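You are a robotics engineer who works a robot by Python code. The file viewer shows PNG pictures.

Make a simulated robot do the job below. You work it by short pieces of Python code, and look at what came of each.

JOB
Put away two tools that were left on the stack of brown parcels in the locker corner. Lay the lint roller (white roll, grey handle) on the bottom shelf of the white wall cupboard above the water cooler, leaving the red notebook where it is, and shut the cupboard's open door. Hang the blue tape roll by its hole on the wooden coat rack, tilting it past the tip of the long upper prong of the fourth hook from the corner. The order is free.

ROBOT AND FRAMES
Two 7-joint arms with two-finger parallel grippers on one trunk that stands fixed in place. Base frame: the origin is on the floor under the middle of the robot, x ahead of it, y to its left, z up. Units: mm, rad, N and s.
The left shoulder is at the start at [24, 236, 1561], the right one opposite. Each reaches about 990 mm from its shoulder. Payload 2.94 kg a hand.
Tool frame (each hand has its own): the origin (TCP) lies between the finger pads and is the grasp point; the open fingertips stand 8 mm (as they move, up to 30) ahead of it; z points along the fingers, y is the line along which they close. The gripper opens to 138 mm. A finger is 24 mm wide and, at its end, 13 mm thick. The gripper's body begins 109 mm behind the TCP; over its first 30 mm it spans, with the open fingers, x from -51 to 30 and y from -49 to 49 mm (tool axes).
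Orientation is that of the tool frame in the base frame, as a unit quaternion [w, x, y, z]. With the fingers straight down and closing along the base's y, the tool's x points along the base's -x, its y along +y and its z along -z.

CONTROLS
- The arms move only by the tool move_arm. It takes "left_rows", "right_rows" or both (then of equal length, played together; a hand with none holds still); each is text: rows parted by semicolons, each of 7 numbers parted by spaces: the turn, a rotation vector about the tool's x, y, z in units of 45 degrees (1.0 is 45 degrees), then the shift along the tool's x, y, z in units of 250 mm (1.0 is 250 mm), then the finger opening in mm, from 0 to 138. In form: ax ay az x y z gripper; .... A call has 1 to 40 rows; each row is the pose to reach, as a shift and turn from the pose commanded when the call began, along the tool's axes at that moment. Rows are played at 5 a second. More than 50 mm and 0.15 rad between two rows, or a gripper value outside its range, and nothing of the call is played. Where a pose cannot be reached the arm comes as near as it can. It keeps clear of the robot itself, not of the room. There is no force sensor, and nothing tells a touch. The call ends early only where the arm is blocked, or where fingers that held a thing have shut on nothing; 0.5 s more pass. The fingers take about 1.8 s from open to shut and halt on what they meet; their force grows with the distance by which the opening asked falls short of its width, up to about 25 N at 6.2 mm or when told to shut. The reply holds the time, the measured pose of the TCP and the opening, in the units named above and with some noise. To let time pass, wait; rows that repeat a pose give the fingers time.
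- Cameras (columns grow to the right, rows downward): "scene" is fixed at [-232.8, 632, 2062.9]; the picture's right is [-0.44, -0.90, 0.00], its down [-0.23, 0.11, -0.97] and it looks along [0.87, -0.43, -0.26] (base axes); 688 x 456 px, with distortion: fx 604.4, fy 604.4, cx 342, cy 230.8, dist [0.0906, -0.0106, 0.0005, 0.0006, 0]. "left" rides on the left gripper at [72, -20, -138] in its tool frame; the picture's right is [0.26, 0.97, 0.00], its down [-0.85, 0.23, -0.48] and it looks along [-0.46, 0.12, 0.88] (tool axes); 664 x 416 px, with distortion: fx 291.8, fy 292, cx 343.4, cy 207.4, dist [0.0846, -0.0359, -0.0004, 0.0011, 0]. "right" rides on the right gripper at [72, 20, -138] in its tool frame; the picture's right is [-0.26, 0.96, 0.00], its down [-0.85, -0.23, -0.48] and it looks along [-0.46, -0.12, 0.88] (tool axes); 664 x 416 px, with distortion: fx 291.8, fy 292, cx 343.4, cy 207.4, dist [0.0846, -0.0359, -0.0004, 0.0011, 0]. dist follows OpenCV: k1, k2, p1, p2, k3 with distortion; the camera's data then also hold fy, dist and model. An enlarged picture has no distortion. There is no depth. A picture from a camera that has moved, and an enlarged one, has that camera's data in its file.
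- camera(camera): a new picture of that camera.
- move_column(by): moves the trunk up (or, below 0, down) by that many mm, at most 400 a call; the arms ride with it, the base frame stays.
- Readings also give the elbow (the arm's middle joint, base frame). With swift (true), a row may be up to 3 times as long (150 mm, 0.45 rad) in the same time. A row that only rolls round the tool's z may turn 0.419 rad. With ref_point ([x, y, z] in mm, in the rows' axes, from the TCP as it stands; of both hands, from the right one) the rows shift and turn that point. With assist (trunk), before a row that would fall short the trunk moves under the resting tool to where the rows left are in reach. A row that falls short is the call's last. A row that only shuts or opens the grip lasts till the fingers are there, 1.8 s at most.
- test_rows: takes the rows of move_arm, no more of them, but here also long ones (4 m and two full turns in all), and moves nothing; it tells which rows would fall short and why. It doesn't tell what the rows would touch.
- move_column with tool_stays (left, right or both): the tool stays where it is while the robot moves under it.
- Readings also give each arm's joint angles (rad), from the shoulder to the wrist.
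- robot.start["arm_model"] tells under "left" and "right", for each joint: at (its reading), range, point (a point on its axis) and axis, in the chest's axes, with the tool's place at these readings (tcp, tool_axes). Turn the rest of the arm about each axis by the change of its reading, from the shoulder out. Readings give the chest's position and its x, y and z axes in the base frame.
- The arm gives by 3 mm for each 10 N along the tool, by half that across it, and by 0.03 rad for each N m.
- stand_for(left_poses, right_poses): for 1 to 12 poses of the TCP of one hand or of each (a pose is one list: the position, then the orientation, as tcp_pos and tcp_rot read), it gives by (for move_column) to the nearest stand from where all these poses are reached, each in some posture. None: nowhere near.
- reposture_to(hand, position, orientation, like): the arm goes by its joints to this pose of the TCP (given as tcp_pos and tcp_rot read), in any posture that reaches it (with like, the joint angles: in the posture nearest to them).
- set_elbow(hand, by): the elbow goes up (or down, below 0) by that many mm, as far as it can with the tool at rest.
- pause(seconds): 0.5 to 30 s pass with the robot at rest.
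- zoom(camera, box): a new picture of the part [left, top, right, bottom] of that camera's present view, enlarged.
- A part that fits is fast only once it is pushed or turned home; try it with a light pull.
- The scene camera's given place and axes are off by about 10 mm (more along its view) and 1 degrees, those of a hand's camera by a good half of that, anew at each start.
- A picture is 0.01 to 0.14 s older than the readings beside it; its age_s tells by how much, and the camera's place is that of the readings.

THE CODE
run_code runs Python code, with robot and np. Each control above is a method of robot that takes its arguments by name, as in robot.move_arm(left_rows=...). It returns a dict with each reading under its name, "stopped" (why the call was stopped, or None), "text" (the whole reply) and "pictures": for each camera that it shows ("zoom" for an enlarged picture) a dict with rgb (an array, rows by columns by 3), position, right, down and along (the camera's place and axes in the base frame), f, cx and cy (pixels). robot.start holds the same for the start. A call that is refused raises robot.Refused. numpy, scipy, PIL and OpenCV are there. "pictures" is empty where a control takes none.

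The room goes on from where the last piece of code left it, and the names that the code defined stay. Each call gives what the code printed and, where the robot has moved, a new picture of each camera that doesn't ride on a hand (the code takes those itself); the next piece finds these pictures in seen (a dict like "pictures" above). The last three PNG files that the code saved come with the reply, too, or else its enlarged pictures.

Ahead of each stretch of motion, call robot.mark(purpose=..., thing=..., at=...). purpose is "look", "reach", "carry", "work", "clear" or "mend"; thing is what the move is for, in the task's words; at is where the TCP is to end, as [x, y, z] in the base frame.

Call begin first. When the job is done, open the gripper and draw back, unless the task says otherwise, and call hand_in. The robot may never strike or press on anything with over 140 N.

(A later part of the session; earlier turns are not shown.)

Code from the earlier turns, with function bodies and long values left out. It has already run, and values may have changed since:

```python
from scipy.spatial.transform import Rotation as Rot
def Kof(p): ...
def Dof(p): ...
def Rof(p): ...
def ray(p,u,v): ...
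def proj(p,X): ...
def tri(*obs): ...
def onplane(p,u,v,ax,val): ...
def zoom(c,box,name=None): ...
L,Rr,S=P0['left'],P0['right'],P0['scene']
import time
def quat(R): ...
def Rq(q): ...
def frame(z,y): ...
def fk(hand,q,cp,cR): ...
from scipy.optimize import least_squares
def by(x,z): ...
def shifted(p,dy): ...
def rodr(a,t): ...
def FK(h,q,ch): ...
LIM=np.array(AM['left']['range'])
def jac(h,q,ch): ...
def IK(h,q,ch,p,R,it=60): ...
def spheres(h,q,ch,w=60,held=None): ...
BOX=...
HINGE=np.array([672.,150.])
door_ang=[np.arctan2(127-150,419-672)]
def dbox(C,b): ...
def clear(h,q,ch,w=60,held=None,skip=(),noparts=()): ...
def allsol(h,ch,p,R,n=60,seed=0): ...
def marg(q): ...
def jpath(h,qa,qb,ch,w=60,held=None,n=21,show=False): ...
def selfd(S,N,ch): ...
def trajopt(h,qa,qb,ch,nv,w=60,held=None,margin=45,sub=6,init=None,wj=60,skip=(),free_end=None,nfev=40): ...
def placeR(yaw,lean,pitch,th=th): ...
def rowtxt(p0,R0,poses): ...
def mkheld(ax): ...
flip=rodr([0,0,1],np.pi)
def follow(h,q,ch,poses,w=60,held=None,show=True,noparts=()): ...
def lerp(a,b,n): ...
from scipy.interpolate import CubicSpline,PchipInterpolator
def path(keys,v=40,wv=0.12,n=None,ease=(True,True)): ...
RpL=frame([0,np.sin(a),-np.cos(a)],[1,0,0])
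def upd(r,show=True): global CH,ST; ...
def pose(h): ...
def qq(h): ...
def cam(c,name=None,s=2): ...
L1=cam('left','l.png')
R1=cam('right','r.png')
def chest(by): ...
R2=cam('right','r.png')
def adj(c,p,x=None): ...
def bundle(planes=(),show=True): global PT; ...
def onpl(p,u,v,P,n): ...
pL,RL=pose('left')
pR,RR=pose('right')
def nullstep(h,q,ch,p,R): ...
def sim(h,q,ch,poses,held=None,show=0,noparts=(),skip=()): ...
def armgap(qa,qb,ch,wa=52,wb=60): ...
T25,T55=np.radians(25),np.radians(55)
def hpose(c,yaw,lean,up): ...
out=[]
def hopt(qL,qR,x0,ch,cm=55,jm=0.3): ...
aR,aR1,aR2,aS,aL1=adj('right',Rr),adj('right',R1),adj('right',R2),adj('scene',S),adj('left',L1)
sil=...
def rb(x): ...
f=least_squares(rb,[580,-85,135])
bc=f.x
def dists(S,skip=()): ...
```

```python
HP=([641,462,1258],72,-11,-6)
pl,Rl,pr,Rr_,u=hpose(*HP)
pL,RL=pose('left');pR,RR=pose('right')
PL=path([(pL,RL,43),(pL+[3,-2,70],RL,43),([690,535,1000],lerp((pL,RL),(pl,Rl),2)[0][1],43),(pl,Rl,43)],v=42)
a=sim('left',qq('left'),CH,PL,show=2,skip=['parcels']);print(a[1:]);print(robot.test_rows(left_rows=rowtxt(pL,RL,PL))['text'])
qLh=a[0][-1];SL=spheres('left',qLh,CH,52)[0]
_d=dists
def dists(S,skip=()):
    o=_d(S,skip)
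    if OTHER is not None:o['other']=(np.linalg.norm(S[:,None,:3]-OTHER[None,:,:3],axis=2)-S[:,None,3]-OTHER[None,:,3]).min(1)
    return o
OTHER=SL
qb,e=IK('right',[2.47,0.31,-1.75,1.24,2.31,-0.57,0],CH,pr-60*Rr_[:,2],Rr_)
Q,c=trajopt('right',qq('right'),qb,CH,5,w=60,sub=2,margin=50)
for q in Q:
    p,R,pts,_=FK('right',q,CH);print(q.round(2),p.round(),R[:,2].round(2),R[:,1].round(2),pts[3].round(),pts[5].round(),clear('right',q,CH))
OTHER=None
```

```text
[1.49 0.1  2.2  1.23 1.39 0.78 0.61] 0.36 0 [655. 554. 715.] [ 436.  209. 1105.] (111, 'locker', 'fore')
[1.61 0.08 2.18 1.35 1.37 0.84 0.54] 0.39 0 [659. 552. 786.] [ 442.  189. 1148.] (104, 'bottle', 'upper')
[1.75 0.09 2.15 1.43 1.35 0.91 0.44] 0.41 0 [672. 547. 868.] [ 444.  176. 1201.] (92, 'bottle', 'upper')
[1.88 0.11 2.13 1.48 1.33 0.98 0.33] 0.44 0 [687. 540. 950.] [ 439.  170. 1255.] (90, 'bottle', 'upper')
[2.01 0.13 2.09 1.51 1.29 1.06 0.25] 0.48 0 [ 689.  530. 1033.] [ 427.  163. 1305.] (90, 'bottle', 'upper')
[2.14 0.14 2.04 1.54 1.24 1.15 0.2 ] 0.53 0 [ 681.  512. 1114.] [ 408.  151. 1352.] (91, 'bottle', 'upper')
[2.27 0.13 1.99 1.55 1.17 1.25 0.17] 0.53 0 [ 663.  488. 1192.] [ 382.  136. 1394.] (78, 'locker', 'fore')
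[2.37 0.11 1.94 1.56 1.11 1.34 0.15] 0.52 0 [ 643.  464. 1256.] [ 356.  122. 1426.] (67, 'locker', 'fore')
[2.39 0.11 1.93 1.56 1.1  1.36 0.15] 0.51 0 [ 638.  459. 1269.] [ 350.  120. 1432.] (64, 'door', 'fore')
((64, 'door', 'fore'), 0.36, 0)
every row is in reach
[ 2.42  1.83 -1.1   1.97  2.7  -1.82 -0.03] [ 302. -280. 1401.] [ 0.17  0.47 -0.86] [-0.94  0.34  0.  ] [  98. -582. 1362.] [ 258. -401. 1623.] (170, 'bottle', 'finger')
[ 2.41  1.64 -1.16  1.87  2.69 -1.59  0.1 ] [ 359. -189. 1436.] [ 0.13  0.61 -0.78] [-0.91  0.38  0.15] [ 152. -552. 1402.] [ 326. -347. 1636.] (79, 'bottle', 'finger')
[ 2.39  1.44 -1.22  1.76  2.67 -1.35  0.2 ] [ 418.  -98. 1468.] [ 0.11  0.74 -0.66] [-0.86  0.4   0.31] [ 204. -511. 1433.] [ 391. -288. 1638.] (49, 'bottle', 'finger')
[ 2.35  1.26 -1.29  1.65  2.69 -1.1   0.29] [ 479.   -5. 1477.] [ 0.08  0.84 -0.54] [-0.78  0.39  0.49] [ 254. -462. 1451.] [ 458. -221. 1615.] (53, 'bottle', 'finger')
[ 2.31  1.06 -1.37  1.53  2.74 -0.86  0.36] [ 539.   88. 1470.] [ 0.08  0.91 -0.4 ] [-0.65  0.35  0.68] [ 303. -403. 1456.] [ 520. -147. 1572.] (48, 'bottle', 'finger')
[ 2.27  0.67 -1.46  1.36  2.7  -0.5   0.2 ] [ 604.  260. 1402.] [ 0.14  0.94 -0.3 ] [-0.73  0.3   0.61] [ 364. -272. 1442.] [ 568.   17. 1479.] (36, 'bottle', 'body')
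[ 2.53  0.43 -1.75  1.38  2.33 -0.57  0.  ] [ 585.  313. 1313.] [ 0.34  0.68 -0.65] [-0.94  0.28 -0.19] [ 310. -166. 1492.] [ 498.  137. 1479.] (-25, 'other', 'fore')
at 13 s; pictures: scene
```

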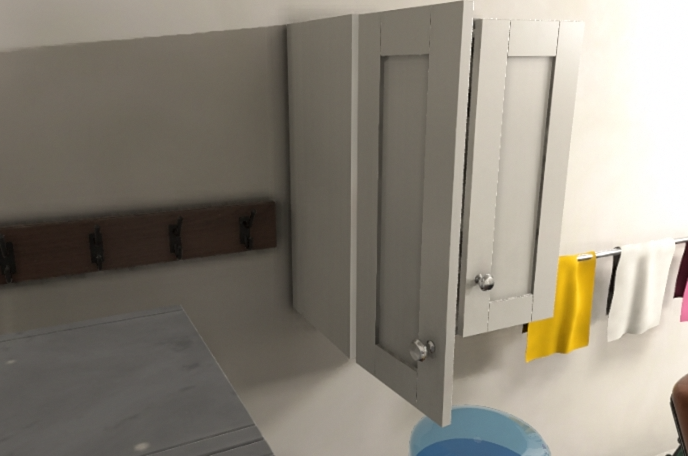

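```python
def hpose(c,yaw,lean,up,rho=0):
    Rl=placeR(yaw,lean,-up,T25)@flip;Rr_=placeR(yaw,lean+rho,-up,T55);u=placeR(yaw,lean,-up,np.pi/2)[:,2]
    c=np.array(c,float);return c-11.5*Rl[:,2],Rl,c-108*u-8*Rr_[:,2],Rr_,u
axL=RpL.T@[0,1,0];heldL=[[*(np.array([0,0,11.5])+axL*s),r] for s,r in((-150,15),(-110,17),(-70,13),(-20,27),(10,27),(38,27))]
axR=placeR(0,0,0,T55).T@[1,0,0];heldR=[[*(np.array([0,0,8.])+axR*s),r] for s,r in((-42,15),(0,17),(40,13),(88,27),(118,27),(146,27))]
def hopt(qL,qR,x0,ch,rho,cm=70,jm=0.35):
    def res(x):
        a,b=x[:7],x[7:14];pl,Rl,pr,Rr_,u=hpose(x[14:17]*500,*np.degrees(x[17:20]),rho);r=[];SS=[]
        for h,q,p,R in(('left',a,pl,Rl),('right',b,pr,Rr_)):
            pc,Rc,_,_=FK(h,q,ch);r+=list(2*(pc-p))+list(500*Rot.from_matrix(R@Rc.T).as_rotvec())
            S,N=spheres(h,q,ch,55);SS.append(S);D=np.min(list(dists(S).values()),axis=0);r+=list(np.maximum(0,cm-D))+list(np.maximum(0,40-selfd(S,N,ch)))
            r+=list(300*np.maximum(0,jm-np.minimum(q-LIM[:,0],LIM[:,1]-q)))
        A,B=SS;D=np.linalg.norm(A[:,None,:3]-B[None,:,:3],axis=2)-A[:,None,3]-B[None,:,3];r+=list(np.maximum(0,np.r_[[120]*14,[65]*(len(A)-14)]-D.min(1)))
        r+=list(4*(a-qq('left')))+list(4*(b-qq('right')))+list(.02*(pl-pL))+list(.03*(pr-[420,0,1480]))
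        return np.array(r)
    f=least_squares(res,np.r_[qL,qR,np.array(x0[:3])/500,np.radians(x0[3:])],max_nfev=70);return f.cost,f.x,rho
t=time.time();sols=[]
for rho in(0,90,180,-90):
    for x0 in([330,300,1650,90,-170,20],[420,330,1500,85,-120,10],[520,380,1400,80,-80,0],[330,250,1400,70,-90,0]):
        pl,Rl,pr,Rr_,u=hpose(x0[:3],*x0[3:],rho)
        for sL in([1.2,0,0.3,2.0,1.6,0.8,0.6],):
            a,_=IK('left',sL,CH,pl,Rl);b,_=IK('right',[2.3,1.0,-1.3,1.7,2.4,-0.7,0.1],CH,pr,Rr_)
            sols.append(hopt(a,b,x0,CH,rho))
sols.sort(key=lambda s:s[0])
for c,x,rho in sols[:9]:
    print(round(c),'rho',rho,(x[14:17]*500).round(),np.degrees(x[17:]).round(),armgap(x[:7],x[7:14],CH))
    for h,q in(('left',x[:7]),('right',x[7:14])):print('   ',q.round(2),marg(q),FK(h,q,CH)[2][3].round(),FK(h,q,CH)[2][5].round(),FK(h,q,CH)[1][:,2].round(2),clear(h,q,CH))
print(time.time()-t)
```

```text
325 rho 180 [ 250.  284. 1579.] [ 120. -230.   14.] (67, 'finger', 'finger')
    [ 1.36 -0.05  0.85  2.16  2.51 -0.96  2.29] 0.35 [ 421.  157. 1080.] [ 448.  313. 1400.] [-0.74 -0.11  0.67] (73, 'lhandle', 'fore')
    [ 2.28  1.03 -0.94  2.01  2.21 -0.46 -0.52] 0.5 [ 305. -398. 1457.] [ 317.  -68. 1596.] [-0.06  0.98 -0.16] (68, 'door', 'finger')
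392 rho 180 [ 529.   13. 1592.] [  60. -134.   -9.] (67, 'finger', 'finger')
    [ 1.53  0.05 -0.2   2.17  2.52  1.55  2.31] 0.34 [ 434.  144. 1154.] [ 308.  -23. 1442.] [0.82 0.13 0.55] (71, 'bottle', 'upper')
    [ 2.29  1.08 -0.84  1.09  2.52 -1.66  0.7 ] 0.35 [ 291. -414. 1459.] [ 467. -306. 1749.] [ 0.03  0.85 -0.53] (101, 'cknob', 'body')
453 rho 0 [ 393.  385. 1714.] [  55. -200.   -2.] (65, 'body', 'body')
    [ 1.54 -0.02  0.65  2.17  2.51  0.31  2.65] 0.35 [ 433.  142. 1148.] [ 392.  237. 1490.] [0.01 0.55 0.83] (70, 'bottle', 'upper')
    [ 2.62  0.72 -1.48  1.71 -0.09 -0.63 -0.98] 0.35 [ 267. -263. 1532.] [ 246.   85. 1584.] [0.32 0.8  0.51] (69, 'door', 'body')
532 rho 90 [ 438.  361. 1633.] [  69. -193.    7.] (53, 'body', 'finger')
    [ 1.22 -0.    0.62  2.16  2.51 -0.03  2.65] 0.35 [ 409.  184. 1036.] [ 461.  267. 1379.] [-0.08  0.36  0.93] (70, 'cooler', 'upper')
    [ 2.62  0.63 -1.32  1.9   0.69 -1.27  0.14] 0.35 [ 267. -230. 1533.] [ 183.  115. 1564.] [0.81 0.54 0.23] (70, 'door', 'cam')
534 rho -90 [ 245.  224. 1592.] [ 103. -235.   35.] (53, 'body', 'finger')
    [ 1.33 -0.05  0.69  2.17  2.51 -0.91  2.65] 0.35 [ 418.  156. 1073.] [ 446.  262. 1412.] [-0.73 -0.13  0.67] (69, 'door', 'body')
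    [ 1.68  0.73 -0.37  2.02  2.51 -0.64  0.29] 0.35 [ 422. -361. 1277.] [ 402.  -89. 1507.] [-0.53  0.84  0.09] (70, 'door', 'body')
579 rho 90 [ 338.  353. 1780.] [  85. -116.   17.] (52, 'body', 'finger')
    [ 2.51 -0.03  1.03  2.17  2.46  1.66  0.32] 0.35 [ 290.   55. 1456.] [ 109.  299. 1644.] [0.84 0.21 0.5 ] (70, 'locker', 'cam')
    [ 2.62  0.58 -0.76  1.18  1.81 -1.15  0.11] 0.35 [ 255. -220. 1540.] [ 245.    7. 1817.] [ 0.33  0.91 -0.25] (67, 'door', 'finger')
650 rho -90 [ 318.  196. 1801.] [  84. -127.   11.] (53, 'body', 'finger')
    [ 2.22 -0.05  0.49  2.16  2.5   1.66  1.  ] 0.35 [ 354.   58. 1379.] [ 114.  139. 1631.] [0.75 0.22 0.62] (69, 'bottle', 'upper')
    [ 1.95  0.84 -0.45  1.79  2.51 -0.08  2.2 ] 0.35 [ 382. -369. 1376.] [ 382. -109. 1620.] [-0.27  0.75  0.61] (68, 'door', 'finger')
652 rho 0 [ 671.  413. 1355.] [ 94. -81. -16.] (62, 'body', 'body')
    [ 1.42 -0.06  0.83  2.15  2.53  1.66  1.16] 0.33 [ 424.  147. 1101.] [ 440.  296. 1424.] [ 0.86  0.44 -0.26] (64, 'lhandle', 'cam')
    [ 2.6   0.41 -2.02  1.34  2.47 -0.08 -1.37] 0.36 [ 294. -156. 1503.] [ 541.   98. 1465.] [ 0.51  0.8  -0.31] (48, 'bottle', 'wrist')
794 rho 0 [ 121.  271. 1450.] [ 61.  80. -33.] (76, 'body', 'body')
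    [ 1.69  0.1  -0.14  2.09  0.3   1.66 -2.66] 0.34 [ 437.  145. 1218.] [ 303.   93. 1543.] [-0.66  0.66 -0.35] (69, 'door', 'wrist')
    [ 2.39  0.71 -0.49  2.01  2.16 -1.02  2.52] 0.48 [ 310. -287. 1497.] [ 120.  -27. 1653.] [-0.18  0.83 -0.53] (174, 'bottle', 'upper')
25.667911529541016
at 13 s; pictures: none, as the robot has not moved
```

```python
sols=[]
for rho in(-90,180):
    for x0 in([440,380,1470,90,-5,20],[520,400,1400,85,-10,10],[400,350,1550,85,-20,20]):
        pl,Rl,pr,Rr_,u=hpose(x0[:3],*x0[3:],rho)
        for sR in([2.3,1.0,-1.3,1.7,2.4,-0.7,0.1],[1.8,0.6,-1.2,1.9,1.0,-0.7,0.1]):
            a,_=IK('left',[2.7,.2,2.1,1.4,.5,1.6,.6],CH,pl,Rl);b,_=IK('right',sR,CH,pr,Rr_)
            sols.append(hopt(a,b,x0,CH,rho,jm=0.28))
sols.sort(key=lambda s:s[0])
for c,x,rho in sols[:9]:
    print(round(c),'rho',rho,(x[14:17]*500).round(),np.degrees(x[17:]).round(),armgap(x[:7],x[7:14],CH))
    for h,q in(('left',x[:7]),('right',x[7:14])):print('   ',q.round(2),marg(q),FK(h,q,CH)[2][3].round(),FK(h,q,CH)[2][5].round(),FK(h,q,CH)[1][:,2].round(2),clear(h,q,CH))
```

```text
265 rho 180 [ 585.  319. 1131.] [ 41.   4. -15.] (67, 'finger', 'finger')
    [ 2.54 -0.12  2.29  1.87  0.99  1.24 -0.33] 0.28 [ 299.   29. 1424.] [ 559.  273. 1395.] [ 0.09  0.17 -0.98] (84, 'door', 'fore')
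    [ 0.66 -0.01 -0.81  2.13  2.58  0.77  0.81] 0.28 [ 269. -197.  871.] [ 309.   99. 1066.] [0.74 0.57 0.35] (70, 'cooler', 'fore')
265 rho 180 [ 585.  319. 1131.] [ 41.   4. -15.] (67, 'finger', 'finger')
    [ 2.54 -0.12  2.29  1.87  0.99  1.24 -0.33] 0.28 [ 299.   29. 1424.] [ 559.  273. 1395.] [ 0.09  0.17 -0.98] (84, 'door', 'fore')
    [ 0.66 -0.01 -0.81  2.13  2.58  0.77  0.81] 0.28 [ 269. -197.  871.] [ 309.   99. 1066.] [0.74 0.57 0.35] (70, 'cooler', 'fore')
373 rho 180 [ 495.  354. 1202.] [ 58.   1. -28.] (67, 'finger', 'finger')
    [ 2.71  0.16  2.26  1.83  0.68  1.44 -0.05] 0.25 [ 261.  110. 1511.] [ 505.  367. 1470.] [-0.04 -0.05 -1.  ] (58, 'door', 'fore')
    [ 2.64  0.4  -2.25  2.18 -0.33 -1.22 -0.13] 0.31 [ 288. -155. 1507.] [ 302.   52. 1223.] [0.53 0.84 0.11] (69, 'bottle', 'fore')
376 rho 180 [ 572.  459. 1467.] [57.  2.  1.] (67, 'finger', 'finger')
    [2.71 0.35 2.01 1.03 0.57 1.61 0.09] 0.26 [ 259.  183. 1533.] [ 515.  358. 1709.] [ 0.21  0.38 -0.9 ] (67, 'locker', 'fore')
    [ 2.65  0.22 -2.18  1.57 -0.24 -1.25  0.01] 0.32 [ 279.  -91. 1488.] [ 390.  192. 1311.] [0.46 0.67 0.58] (66, 'bottle', 'fore')
468 rho -90 [ 703.  419. 1402.] [ 57. -23.   0.] (53, 'body', 'finger')
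    [2.69 0.4  2.29 1.18 0.81 1.22 0.27] 0.27 [ 270.  199. 1529.] [ 562.  378. 1630.] [ 0.52  0.16 -0.84] (69, 'locker', 'fore')
    [ 2.59  0.2  -2.1   1.53  0.41 -1.07  0.61] 0.37 [ 294.  -85. 1472.] [ 409.  223. 1336.] [0.89 0.39 0.23] (68, 'bottle', 'fore')
469 rho -90 [ 687.  440. 1390.] [ 62. -18.   1.] (53, 'body', 'finger')
    [2.69 0.4  2.29 1.18 0.7  1.22 0.35] 0.27 [ 270.  200. 1529.] [ 565.  377. 1624.] [ 0.45  0.24 -0.86] (69, 'locker', 'fore')
    [ 2.6   0.2  -2.12  1.53  0.37 -0.99  0.73] 0.37 [ 292.  -85. 1474.] [ 407.  221. 1333.] [0.87 0.46 0.19] (68, 'bottle', 'fore')
470 rho -90 [ 683.  445. 1388.] [ 63. -17.   1.] (53, 'body', 'finger')
    [2.69 0.4  2.29 1.17 0.67 1.23 0.37] 0.27 [ 270.  200. 1529.] [ 565.  377. 1624.] [ 0.44  0.26 -0.86] (69, 'locker', 'fore')
    [ 2.6   0.2  -2.12  1.53  0.35 -0.97  0.76] 0.37 [ 291.  -84. 1474.] [ 407.  220. 1333.] [0.86 0.48 0.19] (68, 'bottle', 'fore')
471 rho -90 [ 741.  365. 1475.] [ 44. -34.   5.] (53, 'body', 'finger')
    [2.69 0.43 2.29 1.08 1.09 1.27 0.1 ] 0.28 [ 270.  211. 1530.] [ 553.  378. 1672.] [ 0.7  -0.04 -0.72] (70, 'locker', 'fore')
    [ 2.6   0.18 -2.12  1.42  0.48 -1.23  0.36] 0.37 [ 292.  -78. 1469.] [ 427.  233. 1360.] [0.9  0.21 0.39] (69, 'bottle', 'fore')
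489 rho -90 [ 566.  515. 1365.] [106.   1.  -0.] (53, 'body', 'finger')
    [2.58 0.53 2.29 0.86 0.18 1.69 1.05] 0.28 [ 301.  254. 1508.] [ 600.  411. 1614.] [-0.13  0.39 -0.91] (68, 'locker', 'finger')
    [ 2.62  0.23 -2.1   1.44  2.43  0.52 -1.23] 0.35 [ 287.  -93. 1482.] [ 511.  160. 1364.] [ 0.32  0.95 -0.01] (69, 'bottle', 'wrist')
at 13 s; pictures: none, as the robot has not moved
```

```python
TR=np.radians(85)
def hpose(c,yaw,lean,up,rho=0):
    Rl=placeR(yaw,lean,-up,T25)@flip;Rr_=placeR(yaw,lean+rho,-up,TR)@flip;u=placeR(yaw,lean,-up,np.pi/2)[:,2]
    c=np.array(c,float);return c-11.5*Rl[:,2],Rl,c-122*u-5*Rr_[:,2],Rr_,u
axR=(placeR(0,0,0,TR)@flip).T@[1,0,0];heldR=[[*(np.array([0,0,5.])+axR*s),r] for s,r in((-28,15),(0,17),(50,13),(102,27),(132,27),(160,27))]
sols=[]
for rho in(0,90,-90):
    for x0 in([440,380,1450,80,-5,10],[520,400,1330,65,-10,0]):
        pl,Rl,pr,Rr_,u=hpose(x0[:3],*x0[3:],rho)
        for sR in([2.5,0.5,-2,1.8,1.0,-0.7,0.0],[2.3,1.0,-1.3,1.7,2.4,-0.7,0.1]):
            a,_=IK('left',[2.7,.2,2.1,1.4,.5,1.6,.6],CH,pl,Rl);b,_=IK('right',sR,CH,pr,Rr_)
            sols.append(hopt(a,b,x0,CH,rho,jm=0.3))
sols.sort(key=lambda s:s[0])
for c,x,rho in sols[:10]:
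    print(round(c),'rho',rho,(x[14:17]*500).round(),np.degrees(x[17:]).round(),armgap(x[:7],x[7:14],CH))
    for h,q in(('left',x[:7]),('right',x[7:14])):print('   ',q.round(2),marg(q),FK(h,q,CH)[2][3].round(),FK(h,q,CH)[2][5].round(),FK(h,q,CH)[1][:,2].round(2),FK(h,q,CH)[1][:,0].round(2),clear(h,q,CH))
print('insertion')
R=placeR(8,0,0,TR)@flip
for q in allsol('right',CH,[725,86,1600],R):print(q.round(2),marg(q),FK('right',q,CH)[2][3].round(),clear('right',q,CH,25,noparts=['finger']),clear('right',q,CH,25,noparts=['finger','body','cam']))
```

```text
358 rho 0 [ 667.  533. 1443.] [50.  5. 17.] (78, 'finger', 'finger')
    [2.67 0.46 2.27 0.99 0.36 1.16 0.14] 0.3 [ 275.  222. 1528.] [ 570.  383. 1643.] [ 0.36  0.56 -0.74] [0.51 0.55 0.66] (69, 'locker', 'fore')
    [ 2.58  0.13 -2.14  1.25 -0.1  -0.64 -0.09] 0.39 [ 295.  -64. 1458.] [ 429.  245. 1354.] [0.62 0.75 0.2 ] [-0.06 -0.21  0.98] (69, 'bottle', 'fore')
413 rho 0 [ 611.  475. 1350.] [65.  1. -3.] (77, 'finger', 'finger')
    [2.67 0.4  2.27 1.17 0.43 1.39 0.33] 0.29 [ 277.  200. 1524.] [ 571.  385. 1601.] [ 0.15  0.34 -0.93] [0.4  0.84 0.37] (69, 'locker', 'fore')
    [ 2.65  0.39 -2.11  1.36 -1.33 -0.22  0.95] 0.32 [ 280. -150. 1511.] [ 449.  131. 1395.] [ 0.42  0.9  -0.14] [0.07 0.13 0.99] (64, 'door', 'fore')
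437 rho -90 [ 576.  522. 1380.] [79.  5.  5.] (55, 'body', 'finger')
    [2.67 0.44 2.27 1.06 0.19 1.44 0.59] 0.3 [ 276.  214. 1526.] [ 571.  388. 1616.] [ 0.02  0.5  -0.87] [0.19 0.85 0.49] (69, 'locker', 'fore')
    [ 2.59  0.3  -2.    1.58  2.5   0.63  1.8 ] 0.36 [ 296. -118. 1487.] [ 483.  150. 1343.] [0.27 0.96 0.08] [-0.96  0.26  0.09] (68, 'bottle', 'fore')
473 rho -90 [ 683.  492. 1413.] [48. -2. 12.] (55, 'body', 'finger')
    [2.67 0.43 2.27 1.08 0.54 1.18 0.07] 0.29 [ 276.  212. 1526.] [ 570.  382. 1633.] [ 0.42  0.41 -0.81] [0.54 0.61 0.59] (69, 'locker', 'fore')
    [ 2.6   0.16 -2.15  1.43  0.1  -0.81 -1.94] 0.37 [ 291.  -73. 1467.] [ 412.  230. 1331.] [0.72 0.66 0.2 ] [-0.67  0.74 -0.02] (68, 'bottle', 'fore')
525 rho 0 [ 702.  494. 1597.] [ 66. -27.  28.] (77, 'finger', 'finger')
    [2.68 0.42 2.03 0.86 0.8  1.09 0.35] 0.29 [ 267.  212. 1532.] [ 522.  354. 1738.] [ 0.67  0.52 -0.52] [0.08 0.65 0.75] (66, 'locker', 'fore')
    [ 2.49  0.21 -1.87  1.04  2.57  0.53  2.71] 0.29 [ 320.  -91. 1450.] [ 551.  180. 1437.] [0.41 0.82 0.39] [-0.55 -0.12  0.83] (63, 'bottle', 'fore')
525 rho 0 [ 701.  495. 1594.] [ 66. -27.  27.] (77, 'finger', 'finger')
    [2.68 0.42 2.03 0.87 0.8  1.1  0.35] 0.29 [ 267.  211. 1532.] [ 522.  354. 1737.] [ 0.67  0.52 -0.53] [0.08 0.66 0.75] (66, 'locker', 'fore')
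    [ 2.49  0.21 -1.87  1.05  2.58  0.52  2.71] 0.29 [ 320.  -93. 1451.] [ 550.  179. 1437.] [0.41 0.83 0.39] [-0.54 -0.12  0.83] (63, 'bottle', 'fore')
617 rho -90 [ 628.  486. 1569.] [ 65. -16.  20.] (55, 'body', 'finger')
    [2.68 0.36 1.85 0.93 0.82 1.38 0.25] 0.28 [ 263.  189. 1532.] [ 491.  347. 1757.] [ 0.51  0.52 -0.68] [0.2  0.7  0.68] (69, 'knob', 'fore')
    [ 2.64  0.32 -2.18  1.24 -0.56 -0.63 -1.53] 0.33 [ 285. -126. 1500.] [ 459.  169. 1430.] [0.46 0.81 0.36] [-0.8   0.56 -0.22] (62, 'bottle', 'fore')
1148 rho 90 [ 509.  357. 1128.] [ 53.  -6. -17.] (59, 'body', 'finger')
    [ 2.71  0.06  2.33  2.13  0.96  1.1  -0.28] 0.23 [ 260.   75. 1494.] [ 468.  349. 1396.] [ 0.16  0.04 -0.99] [0.57 0.81 0.13] (58, 'lhandle', 'fore')
    [ 2.57  0.47 -2.19  2.22 -0.22 -0.81  1.18] 0.29 [ 307. -185. 1499.] [ 303.   47. 1234.] [ 0.51  0.81 -0.28] [ 0.86 -0.51  0.08] (62, 'bottle', 'fore')
2000 rho 90 [ 454.  349. 1193.] [ 70.  12. -31.] (58, 'body', 'finger')
    [2.76 0.23 2.36 1.8  0.46 1.48 0.19] 0.21 [ 248.  131. 1527.] [ 511.  361. 1460.] [-0.21 -0.03 -0.98] [ 0.42  0.9  -0.12] (55, 'locker', 'cam')
    [ 2.32  0.82 -1.67  2.22  0.93 -0.3   0.07] 0.3 [ 342. -322. 1457.] [ 361.   27. 1382.] [ 0.21  0.84 -0.5 ] [ 0.91 -0.36 -0.23] (47, 'bottle', 'cam')
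2003 rho 90 [ 452.  348. 1191.] [ 70.  12. -31.] (58, 'body', 'finger')
    [2.76 0.22 2.35 1.81 0.46 1.48 0.19] 0.2 [ 248.  128. 1526.] [ 509.  360. 1458.] [-0.21 -0.03 -0.98] [ 0.42  0.9  -0.12] (54, 'locker', 'cam')
    [ 2.32  0.82 -1.68  2.22  0.88 -0.29  0.11] 0.29 [ 341. -323. 1457.] [ 360.   25. 1379.] [ 0.21  0.84 -0.49] [ 0.91 -0.36 -0.23] (47, 'bottle', 'cam')
insertion
[ 2.94  0.44 -2.46  1.36  1.51 -0.5  -1.5 ] 0.03 [ 187. -160. 1564.] (9, 'door', 'body') (29, 'door', 'wrist')
[ 2.51  0.65 -1.67  1.34  1.05 -1.03 -1.73] 0.46 [ 308. -245. 1503.] (9, 'door', 'body') (29, 'door', 'wrist')
[ 2.34  0.62 -1.38  1.32  0.89 -1.18 -1.85] 0.62 [ 348. -245. 1464.] (9, 'door', 'body') (22, 'door', 'fore')
[ 2.16  0.51 -1.03  1.28  0.67 -1.34 -2.03] 0.66 [ 388. -224. 1410.] (9, 'door', 'body') (11, 'door', 'fore')
[ 2.06  0.38 -0.76  1.23  0.47 -1.44 -2.19] 0.57 [ 408. -191. 1369.] (2, 'door', 'fore') (2, 'door', 'fore')
[ 2.04 -0.23  0.31  1.03 -0.48 -1.39 -2.84] 0.16 [ 359.  -15. 1297.] (-23, 'door', 'fore') (-23, 'door', 'fore')
[ 2.91  0.42 -2.56  0.97 -0.92  0.51  0.87] 0.01 [ 200. -158. 1558.] (9, 'door', 'body') (29, 'door', 'wrist')
[ 2.75  0.55 -2.07  0.94 -1.46  0.75  1.  ] 0.22 [ 247. -202. 1543.] (9, 'door', 'body') (29, 'door', 'wrist')
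[ 2.25  0.54 -0.9   0.99 -2.37  1.26  0.8 ] 0.49 [ 366. -229. 1442.] (9, 'door', 'body') (29, 'door', 'wrist')
[ 2.04  0.34 -0.33  1.07 -2.84  1.44  0.54] 0.02 [ 406. -184. 1369.] (8, 'bottle', 'upper') (8, 'bottle', 'upper')
[ 1.96 -0.04  0.31  1.19  2.85  1.48  0.13] 0.01 [ 399.  -80. 1301.] (-28, 'bottle', 'fore') (-28, 'bottle', 'fore')
[ 2.02 -0.24  0.64  1.25  2.59  1.4  -0.07] 0.16 [ 367.  -23. 1290.] (-2, 'bottle', 'fore') (-2, 'bottle', 'fore')
[ 2.12 -0.36  0.91  1.28  2.41  1.31 -0.21] 0.04 [ 335.   15. 1295.] (9, 'door', 'body') (29, 'door', 'wrist')
[ 2.95 -0.33  2.51  1.36  1.72  0.59 -0.67] 0.02 [ 162.   48. 1441.] (9, 'door', 'body') (29, 'door', 'wrist')
at 13 s; pictures: none, as the robot has not moved
```

```python
def path(keys,v=40,wv=0.12,n=None,ease=(True,True)):
    """keys: (pos,R,width); smooth path, rows spaced by at most v mm / wv rad"""
    P=np.array([k[0] for k in keys],float);Rs=Rot.from_matrix([k[1] for k in keys]);W=np.array([k[2] for k in keys],float)
    d=np.maximum(np.maximum(np.linalg.norm(np.diff(P,axis=0),axis=1)/v,(Rs[1:]*Rs[:-1].inv()).magnitude()/wv),1e-3);s=np.r_[0,np.cumsum(d)]
    fp=PchipInterpolator(s,P);fw=PchipInterpolator(s,W);Qs=Rs.as_quat()
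    for i in range(1,len(Qs)):
        if Qs[i]@Qs[i-1]<0:Qs[i]*=-1
    fr=PchipInterpolator(s,Qs);FR=lambda x:Rot.from_quat(fr(x))
    ss=np.linspace(0,s[-1],600);pp=fp(ss);rr=FR(ss)
    L=np.r_[0,np.cumsum(np.maximum(np.maximum(np.linalg.norm(np.diff(pp,axis=0),axis=1)/v,(rr[1:]*rr[:-1].inv()).magnitude()/wv),1e-9))]
    def prof(n):
        k=np.ones(n)
        for i,f in enumerate((.35,.7)):
            if ease[0] and i<n:k[i]=min(k[i],f)
            if ease[1] and i<n:k[-1-i]=min(k[-1-i],f)
        return k
    if n is None:
        n=1
        while prof(n).sum()<L[-1]:n+=1
    k=prof(n);x=np.interp(np.cumsum(k)/k.sum()*L[-1],L,ss)
    return [(fp(a),FR(a).as_matrix(),float(np.clip(fw(a),0,138))) for a in x]
def RRt(yaw,roll,up):return placeR(yaw,roll,-up,TR)@flip
def lpath(pl,Rl,**k):return path([(pL,RL,43),(pL+[3,-2,70],RL,43),([690,540,1030],lerp((pL,RL),(pl,Rl),2)[0][1],43),(pl,Rl,43)],**k)
def rpath(pr,Rr_,hp,sg,**k):return path([(pR,RR,69),([360,-30,1430],RRt(70,sg*95,-25),65),([440,190,1390],RRt(hp[1]+3,sg*25,-3),62),(pr-70*Rr_[:,2],Rr_,60)],**k)
hp=([640,490,1400],55,2,8);pl,Rl,pr,Rr_,u=hpose(*hp)
for sg in(1,-1):
    print(sg);b=sim('right',qq('right'),CH,rpath(pr,Rr_,hp,sg,wv=.14)+[(pr,Rr_,60)],show=3);print(b[1:])
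    print(robot.test_rows(right_rows=rowtxt(pR,RR,rpath(pr,Rr_,hp,sg,wv=.14)))['text'])
a=sim('left',qq('left'),CH,lpath(pl,Rl),show=4,skip=['parcels']);print(a[1:],armgap(a[0][-1],b[0][-1],CH))
```

```text
1
[ 2.43  1.83 -1.1   1.98  2.7  -1.79 -0.06] 0.16 0 [ 303. -273. 1402.] [  97. -582. 1362.] (162, 'bottle', 'finger')
[ 2.42  1.87 -1.09  2.06  2.7  -1.56 -0.37] 0.16 0 [ 310. -230. 1414.] [  88. -586. 1354.] (126, 'bottle', 'finger')
[ 2.4   1.87 -1.1   2.15  2.71 -1.28 -0.73] 0.16 0 [ 322. -174. 1423.] [  89. -587. 1352.] (100, 'bottle', 'finger')
[ 2.34  1.79 -1.09  2.23  2.67 -0.99 -1.08] 0.19 0 [ 339. -106. 1428.] [ 113. -578. 1367.] (93, 'bottle', 'finger')
[ 2.26  1.61 -1.07  2.28  2.5  -0.74 -1.35] 0.24 0 [ 362.  -23. 1430.] [ 172. -550. 1395.] (82, 'bottle', 'finger')
[ 2.31  1.45 -1.2   2.37  2.05 -0.53 -1.37] 0.15 0 [ 383.   47. 1420.] [ 213. -514. 1423.] (68, 'bottle', 'finger')
[ 2.31  1.27 -1.41  2.42  1.11 -0.44 -0.98] 0.09 0 [ 406.  111. 1404.] [ 260. -468. 1440.] (62, 'bottle', 'body')
[ 2.17  0.96 -1.42  2.3   0.48 -0.67 -0.92] 0.22 0 [ 442.  195. 1389.] [ 347. -380. 1422.] (69, 'bottle', 'body')
[ 2.13  0.63 -1.5   1.97  0.16 -0.75 -1.04] 0.54 0 [ 504.  296. 1381.] [ 395. -270. 1397.] (2, 'bottle', 'fore')
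[ 2.12  0.37 -1.52  1.55  0.08 -0.63 -1.09] 0.77 0 [ 568.  387. 1383.] [ 405. -177. 1369.] (-36, 'bottle', 'fore')
((-36, 'bottle', 'fore'), 0.09, 0)
every row is in reach
-1
[ 2.43  1.82 -1.11  1.97  2.71 -1.8   0.02] 0.15 0 [ 303. -272. 1402.] [ 100. -581. 1364.] (163, 'bottle', 'finger')
[ 2.43  1.81 -1.14  2.    2.76 -1.59  0.34] 0.1 0 [ 312. -223. 1414.] [ 103. -580. 1365.] (135, 'bottle', 'finger')
[ 2.41  1.82 -1.14  2.1   2.76 -1.31  0.72] 0.11 0 [ 324. -166. 1423.] [ 104. -580. 1364.] (105, 'bottle', 'finger')
[ 2.4   1.78 -1.14  2.25  2.63 -0.99  1.21] 0.23 0 [ 340. -102. 1428.] [ 114. -576. 1372.] (82, 'bottle', 'finger')
[ 2.48  1.64 -1.24  2.4   2.23 -0.71  1.97] 0.12 0 [ 361.  -25. 1430.] [ 147. -550. 1408.] (75, 'bottle', 'finger')
[ 2.56  1.47 -1.45  2.48  1.64 -0.53  2.87] 0.03 0 [ 382.   42. 1421.] [ 179. -511. 1447.] (95, 'bottle', 'finger')
[ 1.54  0.09 -0.15  2.43  0.87 -2.01  3.  ] 0.0 2 [ 402.   99. 1407.] [ 437. -157. 1159.] (-33, 'bottle', 'upper')
[ 1.42 -0.33 -0.22  2.3   0.32 -1.97  3.  ] 0.0 0 [ 430.  167. 1393.] [ 366.  -33. 1088.] (24, 'bottle', 'upper')
[ 1.24 -0.4  -0.26  2.04  0.29 -1.47  3.  ] 0.0 50 [ 483.  264. 1383.] [ 335.  -27. 1034.] (43, 'cooler', 'upper')
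[ 1.22 -0.4  -0.24  1.79  0.43 -1.11  3.  ] 0.0 77 [ 528.  330. 1379.] [ 333.  -29. 1029.] (22, 'bottle', 'wrist')
[ 1.38 -0.4  -0.19  1.5   0.48 -0.95  3.  ] 0.0 73 [ 568.  387. 1383.] [ 347.  -16. 1075.] (47, 'bottle', 'upper')
((-33, 'bottle', 'upper'), 0.0, 77)
right hand would fall short: row 20, 21, 23, 24, 25, 26 (row 20: joint 6, 7 at its end (1 is at the shoulder); short by 20.0 mm and 0.122 rad; another posture of the arm reaches the last pose; with assist the robot looks for a place from which the rows are in reach)
[1.49 0.1  2.2  1.23 1.39 0.78 0.61] 0.36 0 [656. 554. 714.] [ 436.  209. 1104.] (111, 'locker', 'fore')
[1.73 0.07 2.14 1.43 1.34 0.89 0.44] 0.42 0 [669. 549. 861.] [ 443.  171. 1193.] (89, 'bottle', 'upper')
[1.96 0.07 2.07 1.52 1.27 0.96 0.16] 0.47 0 [ 690.  541. 1019.] [ 429.  146. 1281.] (75, 'bottle', 'upper')
[2.18 0.09 1.95 1.51 1.14 1.1  0.01] 0.5 0 [ 683.  525. 1177.] [ 398.  133. 1361.] (83, 'bottle', 'upper')
[ 2.36  0.15  1.84  1.37  1.01  1.3  -0.08] 0.55 0 [ 657.  500. 1332.] [ 356.  135. 1431.] (55, 'door', 'fore')
[ 2.45  0.2   1.78  1.25  0.95  1.42 -0.1 ] 0.51 0 [ 637.  485. 1410.] [ 333.  144. 1463.] (33, 'door', 'fore')
((33, 'door', 'fore'), 0.36, 0) (54, 'upper', 'fore')
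at 13 s; pictures: scene
```

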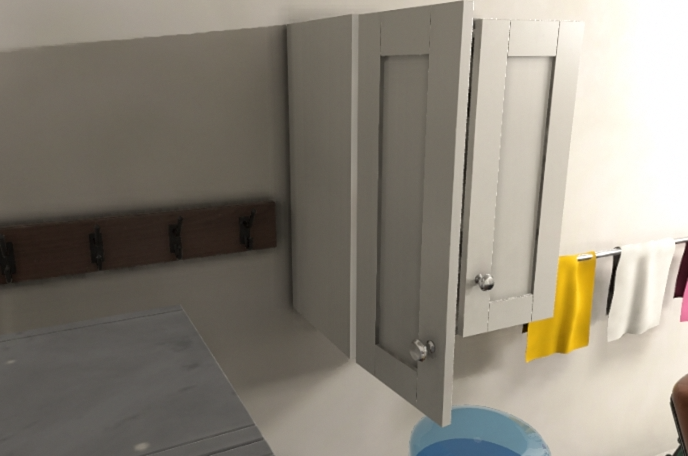

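```python
def lpath(pl,Rl,**k):return path([(pL,RL,43),(pL+[0,-3,70],RL,43),([630,505,1090],lerp((pL,RL),(pl,Rl),2)[0][1],43),(pl,Rl,43)],**k)
def rpath(pr,Rr_,hp,**k):
    e=pr-75*Rr_[:,2]
    return path([(pR,RR,69),((pR+e)/2+[15,-10,15],RRt(70,95,-25),65),(e,Rr_,60)],**k)
rs=np.random.RandomState(1);out=[];t=time.time()
def ev(hp):
    pl,Rl,pr,Rr_,u=hpose(*hp)
    a=sim('left',qq('left'),CH,lpath(pl,Rl,v=90,wv=.3,ease=(0,0)),held=heldL,skip=['parcels'])
    if a[3]>1:return None
    b=sim('right',qq('right'),CH,rpath(pr,Rr_,hp,v=90,wv=.3,ease=(0,0))+[(pr,Rr_,60)])
    g=armgap(a[0][-1],b[0][-1],CH);sd=round(min(selfd(*spheres(h,q,CH),CH).min() for h,q in(('right',b[0][-1]),('right',b[0][-2]),('left',a[0][-1]))))
    return (min(a[1][0],b[1][0],g[0],a[2]*400,b[2]*450,sd+25),hp,a[1:],b[1:],g,sd)
while time.time()-t<45:
    if len(out)>25:
        out.sort(key=lambda x:-x[0]);h0=out[rs.randint(4)][1];x=np.r_[h0[0],h0[1:]]+rs.randn(6)*[20,15,20,4,4,4]
    else:x=rs.uniform([420,340,1400,55,-25,0],[600,470,1600,85,10,25])
    x=x.round().astype(int).tolist();r=ev((x[:3],*x[3:]))
    if r:out.append(r)
out.sort(key=lambda x:-x[0]);print(len(out))
for o in out[:10]:print(o)
```

```text
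694
(27, ([577, 405, 1405], 50, -25, 11), ((27, 'lhandle', 'fore'), 0.27, 0), ((28, 'bottle', 'fore'), 0.17, 0), (37, 'upper', 'wrist'), 11)
(26, ([581, 392, 1378], 49, -23, 9), ((30, 'lhandle', 'fore'), 0.27, 0), ((26, 'bottle', 'fore'), 0.13, 0), (41, 'upper', 'wrist'), 6)
(26, ([568, 393, 1381], 52, -23, 7), ((28, 'lhandle', 'fore'), 0.27, 0), ((26, 'bottle', 'fore'), 0.14, 0), (31, 'upper', 'wrist'), 5)
(25, ([577, 372, 1368], 51, -15, 5), ((45, 'lhandle', 'fore'), 0.27, 0), ((25, 'bottle', 'fore'), 0.12, 0), (29, 'upper', 'wrist'), 2)
(25, ([589, 393, 1373], 47, -22, 7), ((25, 'lhandle', 'fore'), 0.28, 0), ((31, 'bottle', 'cam'), 0.15, 0), (33, 'upper', 'wrist'), 16)
(25, ([589, 385, 1379], 48, -22, 9), ((29, 'lhandle', 'fore'), 0.28, 0), ((25, 'bottle', 'fore'), 0.14, 0), (40, 'upper', 'wrist'), 7)
(25, ([572, 427, 1394], 47, -22, 14), ((25, 'locker', 'cam'), 0.28, 0), ((27, 'bottle', 'cam'), 0.13, 0), (40, 'upper', 'wrist'), 15)
(24, ([572, 418, 1384], 54, -22, 3), ((25, 'lhandle', 'fore'), 0.28, 0), ((24, 'bottle', 'fore'), 0.18, 0), (24, 'upper', 'wrist'), 28)
(24, ([567, 393, 1385], 52, -19, 8), ((36, 'lhandle', 'fore'), 0.27, 0), ((24, 'bottle', 'fore'), 0.13, 0), (33, 'upper', 'wrist'), 2)
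(24, ([570, 384, 1414], 54, -19, 7), ((37, 'lhandle', 'fore'), 0.27, 0), ((24, 'bottle', 'fore'), 0.18, 0), (25, 'upper', 'wrist'), 5)
at 13 s; pictures: none, as the robot has not moved
```

```python
def IKj(h,q,ch,p,R,j,val):
    q=np.array(q,float)
    for _ in range(40):
        q,e=IK(h,q,ch,np.array(p,float),R);_,_,J,_,_=jac(h,q,ch);n=np.linalg.svd(J)[2][-1]
        if abs(q[j]-val)<0.003:break
        q=q+n*np.clip((val-q[j])/n[j],-.2,.2)
    return IK(h,q,ch,np.array(p,float),R)[0]
for hp in(([640,490,1400],55,2,8),([650,510,1390],52,5,14),([640,500,1360],52,5,12)):
    pl,Rl,pr,Rr_,u=hpose(*hp);print(hp)
    for j3l in(1.9,2.25):
      for j3r in(-1.9,-2.15):
        a=IKj('left',[2.67,.43,2.27,1.08,.4,1.2,.15],CH,pl,Rl,2,j3l);b=IKj('right',[2.58,.13,-2.14,1.25,-.1,-.64,-.09],CH,pr,Rr_,2,j3r);b2=IKj('right',b,CH,pr-100*Rr_[:,2],Rr_,2,j3r)
        print(j3l,j3r,a.round(2),b.round(2),clear('left',a,CH,52,heldL),clear('right',b,CH),armgap(a,b,CH),armgap(a,b2,CH),clear('right',b2,CH))
hp=([650,510,1390],52,5,14);pl,Rl,pr,Rr_,u=hpose(*hp)
a=IKj('left',a,CH,pl,Rl,2,2.25);a0,_=IK('left',qq('left'),CH,pL+[0,-3,90],RL)
print(jpath('left',a0,a,CH,52,heldL,n=9,show=True))
OTHER=spheres('left',a,CH,52)[0]
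b2=IKj('right',b,CH,pr-100*Rr_[:,2],Rr_,2,-2.15)
print(jpath('right',qq('right'),b2,CH,65,n=11,show=True))
Q,c=trajopt('right',qq('right'),b2,CH,1,w=65,sub=8,margin=60);print(Q[1].round(2))
for x,y in zip(Q[:-1],Q[1:]):print(jpath('right',x,y,CH,65,n=6,show=True))
OTHER=None
```

```text
([640, 490, 1400], 55, 2, 8)
1.9 -1.9 [ 2.52  0.23  1.9   1.23  0.83  1.36 -0.04] [ 2.43  0.38 -1.9   1.51 -0.13 -0.54 -0.46] (37, 'door', 'fore') (9, 'bottle', 'fore') (51, 'upper', 'wrist') (31, 'upper', 'wrist') (22, 'bottle', 'fore')
1.9 -2.15 [ 2.52  0.23  1.9   1.23  0.83  1.36 -0.04] [ 2.63  0.31 -2.15  1.47 -0.3  -0.52 -0.01] (37, 'door', 'fore') (43, 'bottle', 'fore') (51, 'upper', 'wrist') (31, 'upper', 'wrist') (39, 'bottle', 'fore')
2.25 -1.9 [2.69 0.38 2.25 1.15 0.43 1.24 0.18] [ 2.43  0.38 -1.9   1.51 -0.13 -0.54 -0.46] (74, 'knob', 'fore') (9, 'bottle', 'fore') (77, 'finger', 'finger') (94, 'upper', 'wrist') (22, 'bottle', 'fore')
2.25 -2.15 [2.69 0.38 2.25 1.15 0.43 1.24 0.18] [ 2.63  0.31 -2.15  1.47 -0.3  -0.52 -0.01] (74, 'knob', 'fore') (43, 'bottle', 'fore') (77, 'finger', 'finger') (94, 'upper', 'wrist') (39, 'bottle', 'fore')
([650, 510, 1390], 52, 5, 14)
1.9 -1.9 [ 2.5   0.17  1.9   1.33  0.87  1.2  -0.13] [ 2.36  0.26 -1.9   1.44 -0.15 -0.72 -0.42] (28, 'door', 'fore') (4, 'bottle', 'fore') (73, 'upper', 'fore') (44, 'upper', 'wrist') (15, 'bottle', 'fore')
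1.9 -2.15 [ 2.5   0.17  1.9   1.33  0.87  1.2  -0.13] [ 2.57  0.2  -2.15  1.43 -0.18 -0.72 -0.06] (28, 'door', 'fore') (50, 'bottle', 'fore') (28, 'upper', 'fore') (44, 'upper', 'wrist') (54, 'bottle', 'fore')
2.25 -1.9 [2.69 0.34 2.25 1.25 0.43 1.07 0.12] [ 2.36  0.26 -1.9   1.44 -0.15 -0.72 -0.42] (69, 'door', 'fore') (4, 'bottle', 'fore') (77, 'finger', 'finger') (101, 'upper', 'wrist') (15, 'bottle', 'fore')
2.25 -2.15 [2.69 0.34 2.25 1.25 0.43 1.07 0.12] [ 2.57  0.2  -2.15  1.43 -0.18 -0.72 -0.06] (69, 'door', 'fore') (50, 'bottle', 'fore') (77, 'finger', 'finger') (101, 'upper', 'wrist') (54, 'bottle', 'fore')
([640, 500, 1360], 52, 5, 12)
1.9 -1.9 [ 2.49  0.12  1.9   1.44  0.91  1.19 -0.18] [ 2.35  0.28 -1.9   1.53 -0.14 -0.76 -0.45] (24, 'door', 'fore') (1, 'bottle', 'fore') (65, 'upper', 'fore') (39, 'upper', 'wrist') (18, 'bottle', 'fore')
1.9 -2.15 [ 2.49  0.12  1.9   1.44  0.91  1.19 -0.18] [ 2.57  0.21 -2.15  1.52 -0.17 -0.75 -0.08] (24, 'door', 'fore') (49, 'bottle', 'fore') (16, 'upper', 'fore') (39, 'upper', 'wrist') (56, 'bottle', 'fore')
2.25 -1.9 [2.7  0.29 2.25 1.36 0.48 1.03 0.08] [ 2.35  0.28 -1.9   1.53 -0.14 -0.76 -0.45] (59, 'door', 'fore') (1, 'bottle', 'fore') (77, 'finger', 'finger') (100, 'upper', 'wrist') (18, 'bottle', 'fore')
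2.25 -2.15 [2.7  0.29 2.25 1.36 0.48 1.03 0.08] [ 2.57  0.21 -2.15  1.52 -0.17 -0.75 -0.08] (59, 'door', 'fore') (49, 'bottle', 'fore') (77, 'finger', 'finger') (100, 'upper', 'wrist') (56, 'bottle', 'fore')
0.0 [655. 551. 790.] [-0.    0.43 -0.91] [ 443.  186. 1156.] (91, 'parcels', 'held') 0
0.12 [689. 541. 865.] [ 0.04  0.43 -0.9 ] [ 445.  182. 1209.] (97, 'bottle', 'upper') 35
0.25 [713. 531. 943.] [ 0.09  0.44 -0.89] [ 439.  178. 1262.] (97, 'bottle', 'upper') 61
0.38 [ 726.  522. 1022.] [ 0.13  0.45 -0.88] [ 427.  175. 1314.] (100, 'bottle', 'upper') 76
0.5 [ 730.  514. 1102.] [ 0.17  0.47 -0.87] [ 407.  172. 1364.] (109, 'bottle', 'upper') 80
0.62 [ 723.  508. 1181.] [ 0.21  0.48 -0.85] [ 381.  171. 1411.] (86, 'door', 'upper') 74
0.75 [ 706.  504. 1257.] [ 0.25  0.5  -0.83] [ 349.  171. 1454.] (59, 'door', 'upper') 59
0.88 [ 680.  503. 1330.] [ 0.29  0.52 -0.8 ] [ 312.  172. 1492.] (57, 'door', 'fore') 34
1.0 [ 646.  504. 1399.] [ 0.32  0.54 -0.77] [ 270.  176. 1525.] (69, 'door', 'fore') 0
((57, 'door', 'fore'), 80, 0)
0.0 [ 302. -280. 1401.] [ 0.17  0.47 -0.86] [  98. -582. 1362.] (169, 'bottle', 'finger') 0
0.1 [ 392. -264. 1409.] [ 0.34  0.35 -0.87] [ 137. -560. 1395.] (101, 'bottle', 'finger') 81
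0.2 [ 474. -244. 1423.] [ 0.51  0.21 -0.83] [ 173. -530. 1425.] (48, 'bottle', 'finger') 155
0.3 [ 545. -216. 1445.] [ 0.68  0.06 -0.73] [ 205. -494. 1453.] (13, 'bottle', 'finger') 217
0.4 [ 601. -175. 1473.] [ 0.82 -0.04 -0.57] [ 231. -452. 1476.] (35, 'bottle', 'finger') 264
0.5 [ 638. -114. 1503.] [ 0.93 -0.08 -0.35] [ 253. -406. 1494.] (-2, 'cdoor', 'finger') 292
0.6 [ 654.  -32. 1525.] [ 0.99 -0.03 -0.12] [ 270. -356. 1508.] (-17, 'bottom', 'finger') 295
0.7 [ 646.   65. 1528.] [0.99 0.12 0.09] [ 281. -303. 1516.] (1, 'bottom', 'finger') 269
0.8 [ 617.  169. 1502.] [0.92 0.33 0.23] [ 287. -250. 1519.] (27, 'door', 'body') 210
0.9 [ 570.  264. 1440.] [0.78 0.57 0.25] [ 288. -196. 1516.] (45, 'bottle', 'fore') 119
1.0 [ 514.  334. 1344.] [0.6  0.78 0.16] [ 284. -144. 1507.] (54, 'bottle', 'fore') 0
((-17, 'bottom', 'finger'), 295, 0)
[ 2.54  1.44 -1.38  2.39  1.99 -0.38 -0.75]
0.0 [ 302. -280. 1401.] [ 0.17  0.47 -0.86] [  98. -582. 1362.] (169, 'bottle', 'finger') 0
0.2 [ 354. -210. 1412.] [ 0.31  0.54 -0.78] [ 119. -571. 1381.] (84, 'bottle', 'finger') 42
0.4 [ 391. -140. 1426.] [ 0.41  0.62 -0.67] [ 138. -557. 1399.] (43, 'bottle', 'finger') 69
0.6 [ 406.  -68. 1441.] [ 0.45  0.72 -0.53] [ 156. -542. 1417.] (57, 'bottle', 'finger') 74
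0.8 [ 393.    4. 1452.] [ 0.41  0.82 -0.39] [ 172. -524. 1434.] (79, 'bottle', 'finger') 51
1.0 [ 351.   70. 1453.] [ 0.28  0.92 -0.28] [ 186. -505. 1451.] (56, 'other', 'finger') 0
((43, 'bottle', 'finger'), 74, 0)
0.0 [ 351.   70. 1453.] [ 0.28  0.92 -0.28] [ 186. -505. 1451.] (56, 'other', 'finger') 0
0.2 [ 430.  110. 1432.] [ 0.46  0.81 -0.37] [ 225. -444. 1486.] (59, 'door', 'finger') 46
0.4 [ 499.  152. 1415.] [ 0.64  0.69 -0.34] [ 255. -374. 1510.] (51, 'door', 'body') 84
0.6 [ 543.  202. 1403.] [ 0.76  0.61 -0.2 ] [ 275. -298. 1521.] (60, 'other', 'wrist') 97
0.8 [ 550.  265. 1386.] [0.77 0.64 0.  ] [ 284. -221. 1521.] (56, 'bottle', 'fore') 72
1.0 [ 514.  334. 1344.] [0.6  0.78 0.16] [ 284. -144. 1507.] (54, 'bottle', 'fore') 0
((51, 'door', 'body'), 97, 0)
at 13 s; pictures: none, as the robot has not moved
```

```python
sols=[]
for rho in(180,90):
    for x0 in([310,300,1700,90,-180,10],[330,300,1750,90,-140,10],[310,250,1650,90,-200,20],[400,330,1700,70,-150,10]):
        pl,Rl,pr,Rr_,u=hpose(x0[:3],*x0[3:],rho)
        for sL in([1.6,0,0.6,2.1,1.5,0.3,0.6],):
            a,_=IK('left',sL,CH,pl,Rl);b,_=IK('right',[2.3,1.0,-1.3,1.9,0.5,-0.7,-1],CH,pr,Rr_)
            sols.append(hopt(a,b,x0,CH,rho,jm=0.3))
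sols.sort(key=lambda s:s[0])
for c,x,rho in sols[:10]:
    print(round(c),'rho',rho,(x[14:17]*500).round(),np.degrees(x[17:]).round(),armgap(x[:7],x[7:14],CH),jpath('left',a0,x[:7],CH,52,heldL))
    for h,q in(('left',x[:7]),('right',x[7:14])):print('   ',q.round(2),marg(q),FK(h,q,CH)[2][3].round(),FK(h,q,CH)[2][5].round(),FK(h,q,CH)[1][:,2].round(2),FK(h,q,CH)[1][:,0].round(2),clear(h,q,CH))
```

```text
384 rho 180 [ 385.  327. 1744.] [  64. -124.   -4.] (76, 'finger', 'finger') ((5, 'locker', 'cam'), 207, 0)
    [ 2.47 -0.1   1.16  2.21  2.56  1.71  0.77] 0.3 [ 297.   38. 1435.] [ 151.  307. 1616.] [0.88 0.08 0.48] [ 0.08  0.95 -0.3 ] (87, 'locker', 'cam')
    [ 2.66  0.8  -1.01  1.44  1.86 -0.85 -1.44] 0.31 [ 235. -293. 1547.] [ 234.  -23. 1782.] [ 0.37  0.92 -0.11] [ 0.8  -0.25  0.55] (67, 'knob', 'finger')
384 rho 180 [ 385.  327. 1744.] [  64. -124.   -4.] (76, 'finger', 'finger') ((5, 'locker', 'cam'), 207, 0)
    [ 2.47 -0.1   1.16  2.21  2.56  1.71  0.77] 0.3 [ 297.   38. 1435.] [ 151.  307. 1616.] [0.88 0.08 0.48] [ 0.08  0.95 -0.3 ] (87, 'locker', 'cam')
    [ 2.66  0.8  -1.01  1.44  1.86 -0.85 -1.44] 0.31 [ 235. -293. 1547.] [ 234.  -23. 1782.] [ 0.37  0.92 -0.11] [ 0.8  -0.25  0.55] (67, 'knob', 'finger')
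386 rho 180 [ 381.  370. 1633.] [  68. -201.   11.] (76, 'finger', 'finger') ((-26, 'locker', 'held'), 303, 0)
    [ 1.25 -0.01  0.67  2.21  2.56 -0.11  2.7 ] 0.3 [ 412.  178. 1046.] [ 437.  275. 1388.] [-0.21  0.35  0.91] [ 0.5   0.84 -0.21] (70, 'cooler', 'upper')
    [ 2.48  0.86 -1.26  2.02  0.68 -0.61 -1.69] 0.49 [ 289. -323. 1505.] [ 230.   21. 1579.] [0.4  0.91 0.12] [-0.37  0.05  0.93] (67, 'knob', 'finger')
386 rho 180 [ 380.  369. 1633.] [  68. -201.   12.] (76, 'finger', 'finger') ((-27, 'locker', 'held'), 304, 0)
    [ 1.25 -0.01  0.67  2.21  2.56 -0.11  2.7 ] 0.3 [ 412.  179. 1046.] [ 437.  275. 1388.] [-0.21  0.35  0.91] [ 0.5   0.84 -0.2 ] (70, 'cooler', 'upper')
    [ 2.5   0.87 -1.29  2.03  0.65 -0.59 -1.64] 0.47 [ 283. -326. 1509.] [ 230.   20. 1577.] [0.4  0.91 0.12] [-0.37  0.04  0.93] (68, 'knob', 'finger')
534 rho 90 [ 399.  340. 1550.] [  76. -198.   20.] (55, 'body', 'finger') ((-4, 'locker', 'fore'), 321, 0)
    [ 1.01 -0.05  0.69  2.22  2.57 -0.44  2.7 ] 0.3 [369. 191. 967.] [ 468.  301. 1291.] [-0.25  0.15  0.96] [ 0.36  0.93 -0.06] (70, 'cooler', 'upper')
    [ 2.67  0.9  -1.93  2.12 -0.57 -0.81 -1.93] 0.3 [ 249. -331. 1530.] [ 291.   -3. 1413.] [0.3  0.88 0.37] [-0.88  0.41 -0.26] (69, 'door', 'finger')
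538 rho 90 [ 398.  326. 1582.] [  73. -197.   20.] (55, 'body', 'finger') ((-1, 'locker', 'fore'), 328, 0)
    [ 1.07 -0.02  0.63  2.22  2.56 -0.33  2.7 ] 0.3 [383. 196. 986.] [ 462.  281. 1322.] [-0.23  0.17  0.96] [ 0.41  0.91 -0.07] (70, 'cooler', 'upper')
    [ 2.61  0.96 -1.78  2.15 -0.36 -0.73 -2.16] 0.35 [ 254. -356. 1518.] [ 270.  -12. 1448.] [0.35 0.86 0.36] [-0.85  0.46 -0.25] (70, 'door', 'body')
566 rho 90 [ 354.  340. 1762.] [  73. -122.    7.] (55, 'body', 'finger') ((-16, 'locker', 'cam'), 219, 0)
    [ 2.5  -0.06  1.12  2.22  2.56  1.71  0.54] 0.3 [ 292.   48. 1449.] [ 125.  312. 1620.] [0.84 0.12 0.52] [-0.07  0.99 -0.11] (70, 'locker', 'cam')
    [ 2.63  0.88 -1.1   1.65  1.61 -0.59 -2.7 ] 0.3 [ 240. -322. 1537.] [ 232.  -25. 1737.] [0.34 0.94 0.05] [-0.5   0.14  0.85] (67, 'door', 'finger')
600 rho 90 [ 320.  163. 1779.] [  96. -128.   24.] (55, 'body', 'finger') ((-22, 'door', 'held'), 312, 0)
    [2.08 0.08 0.25 2.21 2.56 1.71 0.92] 0.3 [ 391.  107. 1355.] [ 129.  101. 1597.] [0.7  0.24 0.68] [-0.43  0.89  0.14] (69, 'door', 'finger')
    [ 2.28  1.28 -1.2   1.9   0.87  0.28 -2.12] 0.61 [ 257. -474. 1436.] [ 349. -196. 1641.] [-0.05  0.94  0.34] [-0.58 -0.31  0.76] (69, 'door', 'finger')
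at 13 s; pictures: none, as the robot has not moved
```

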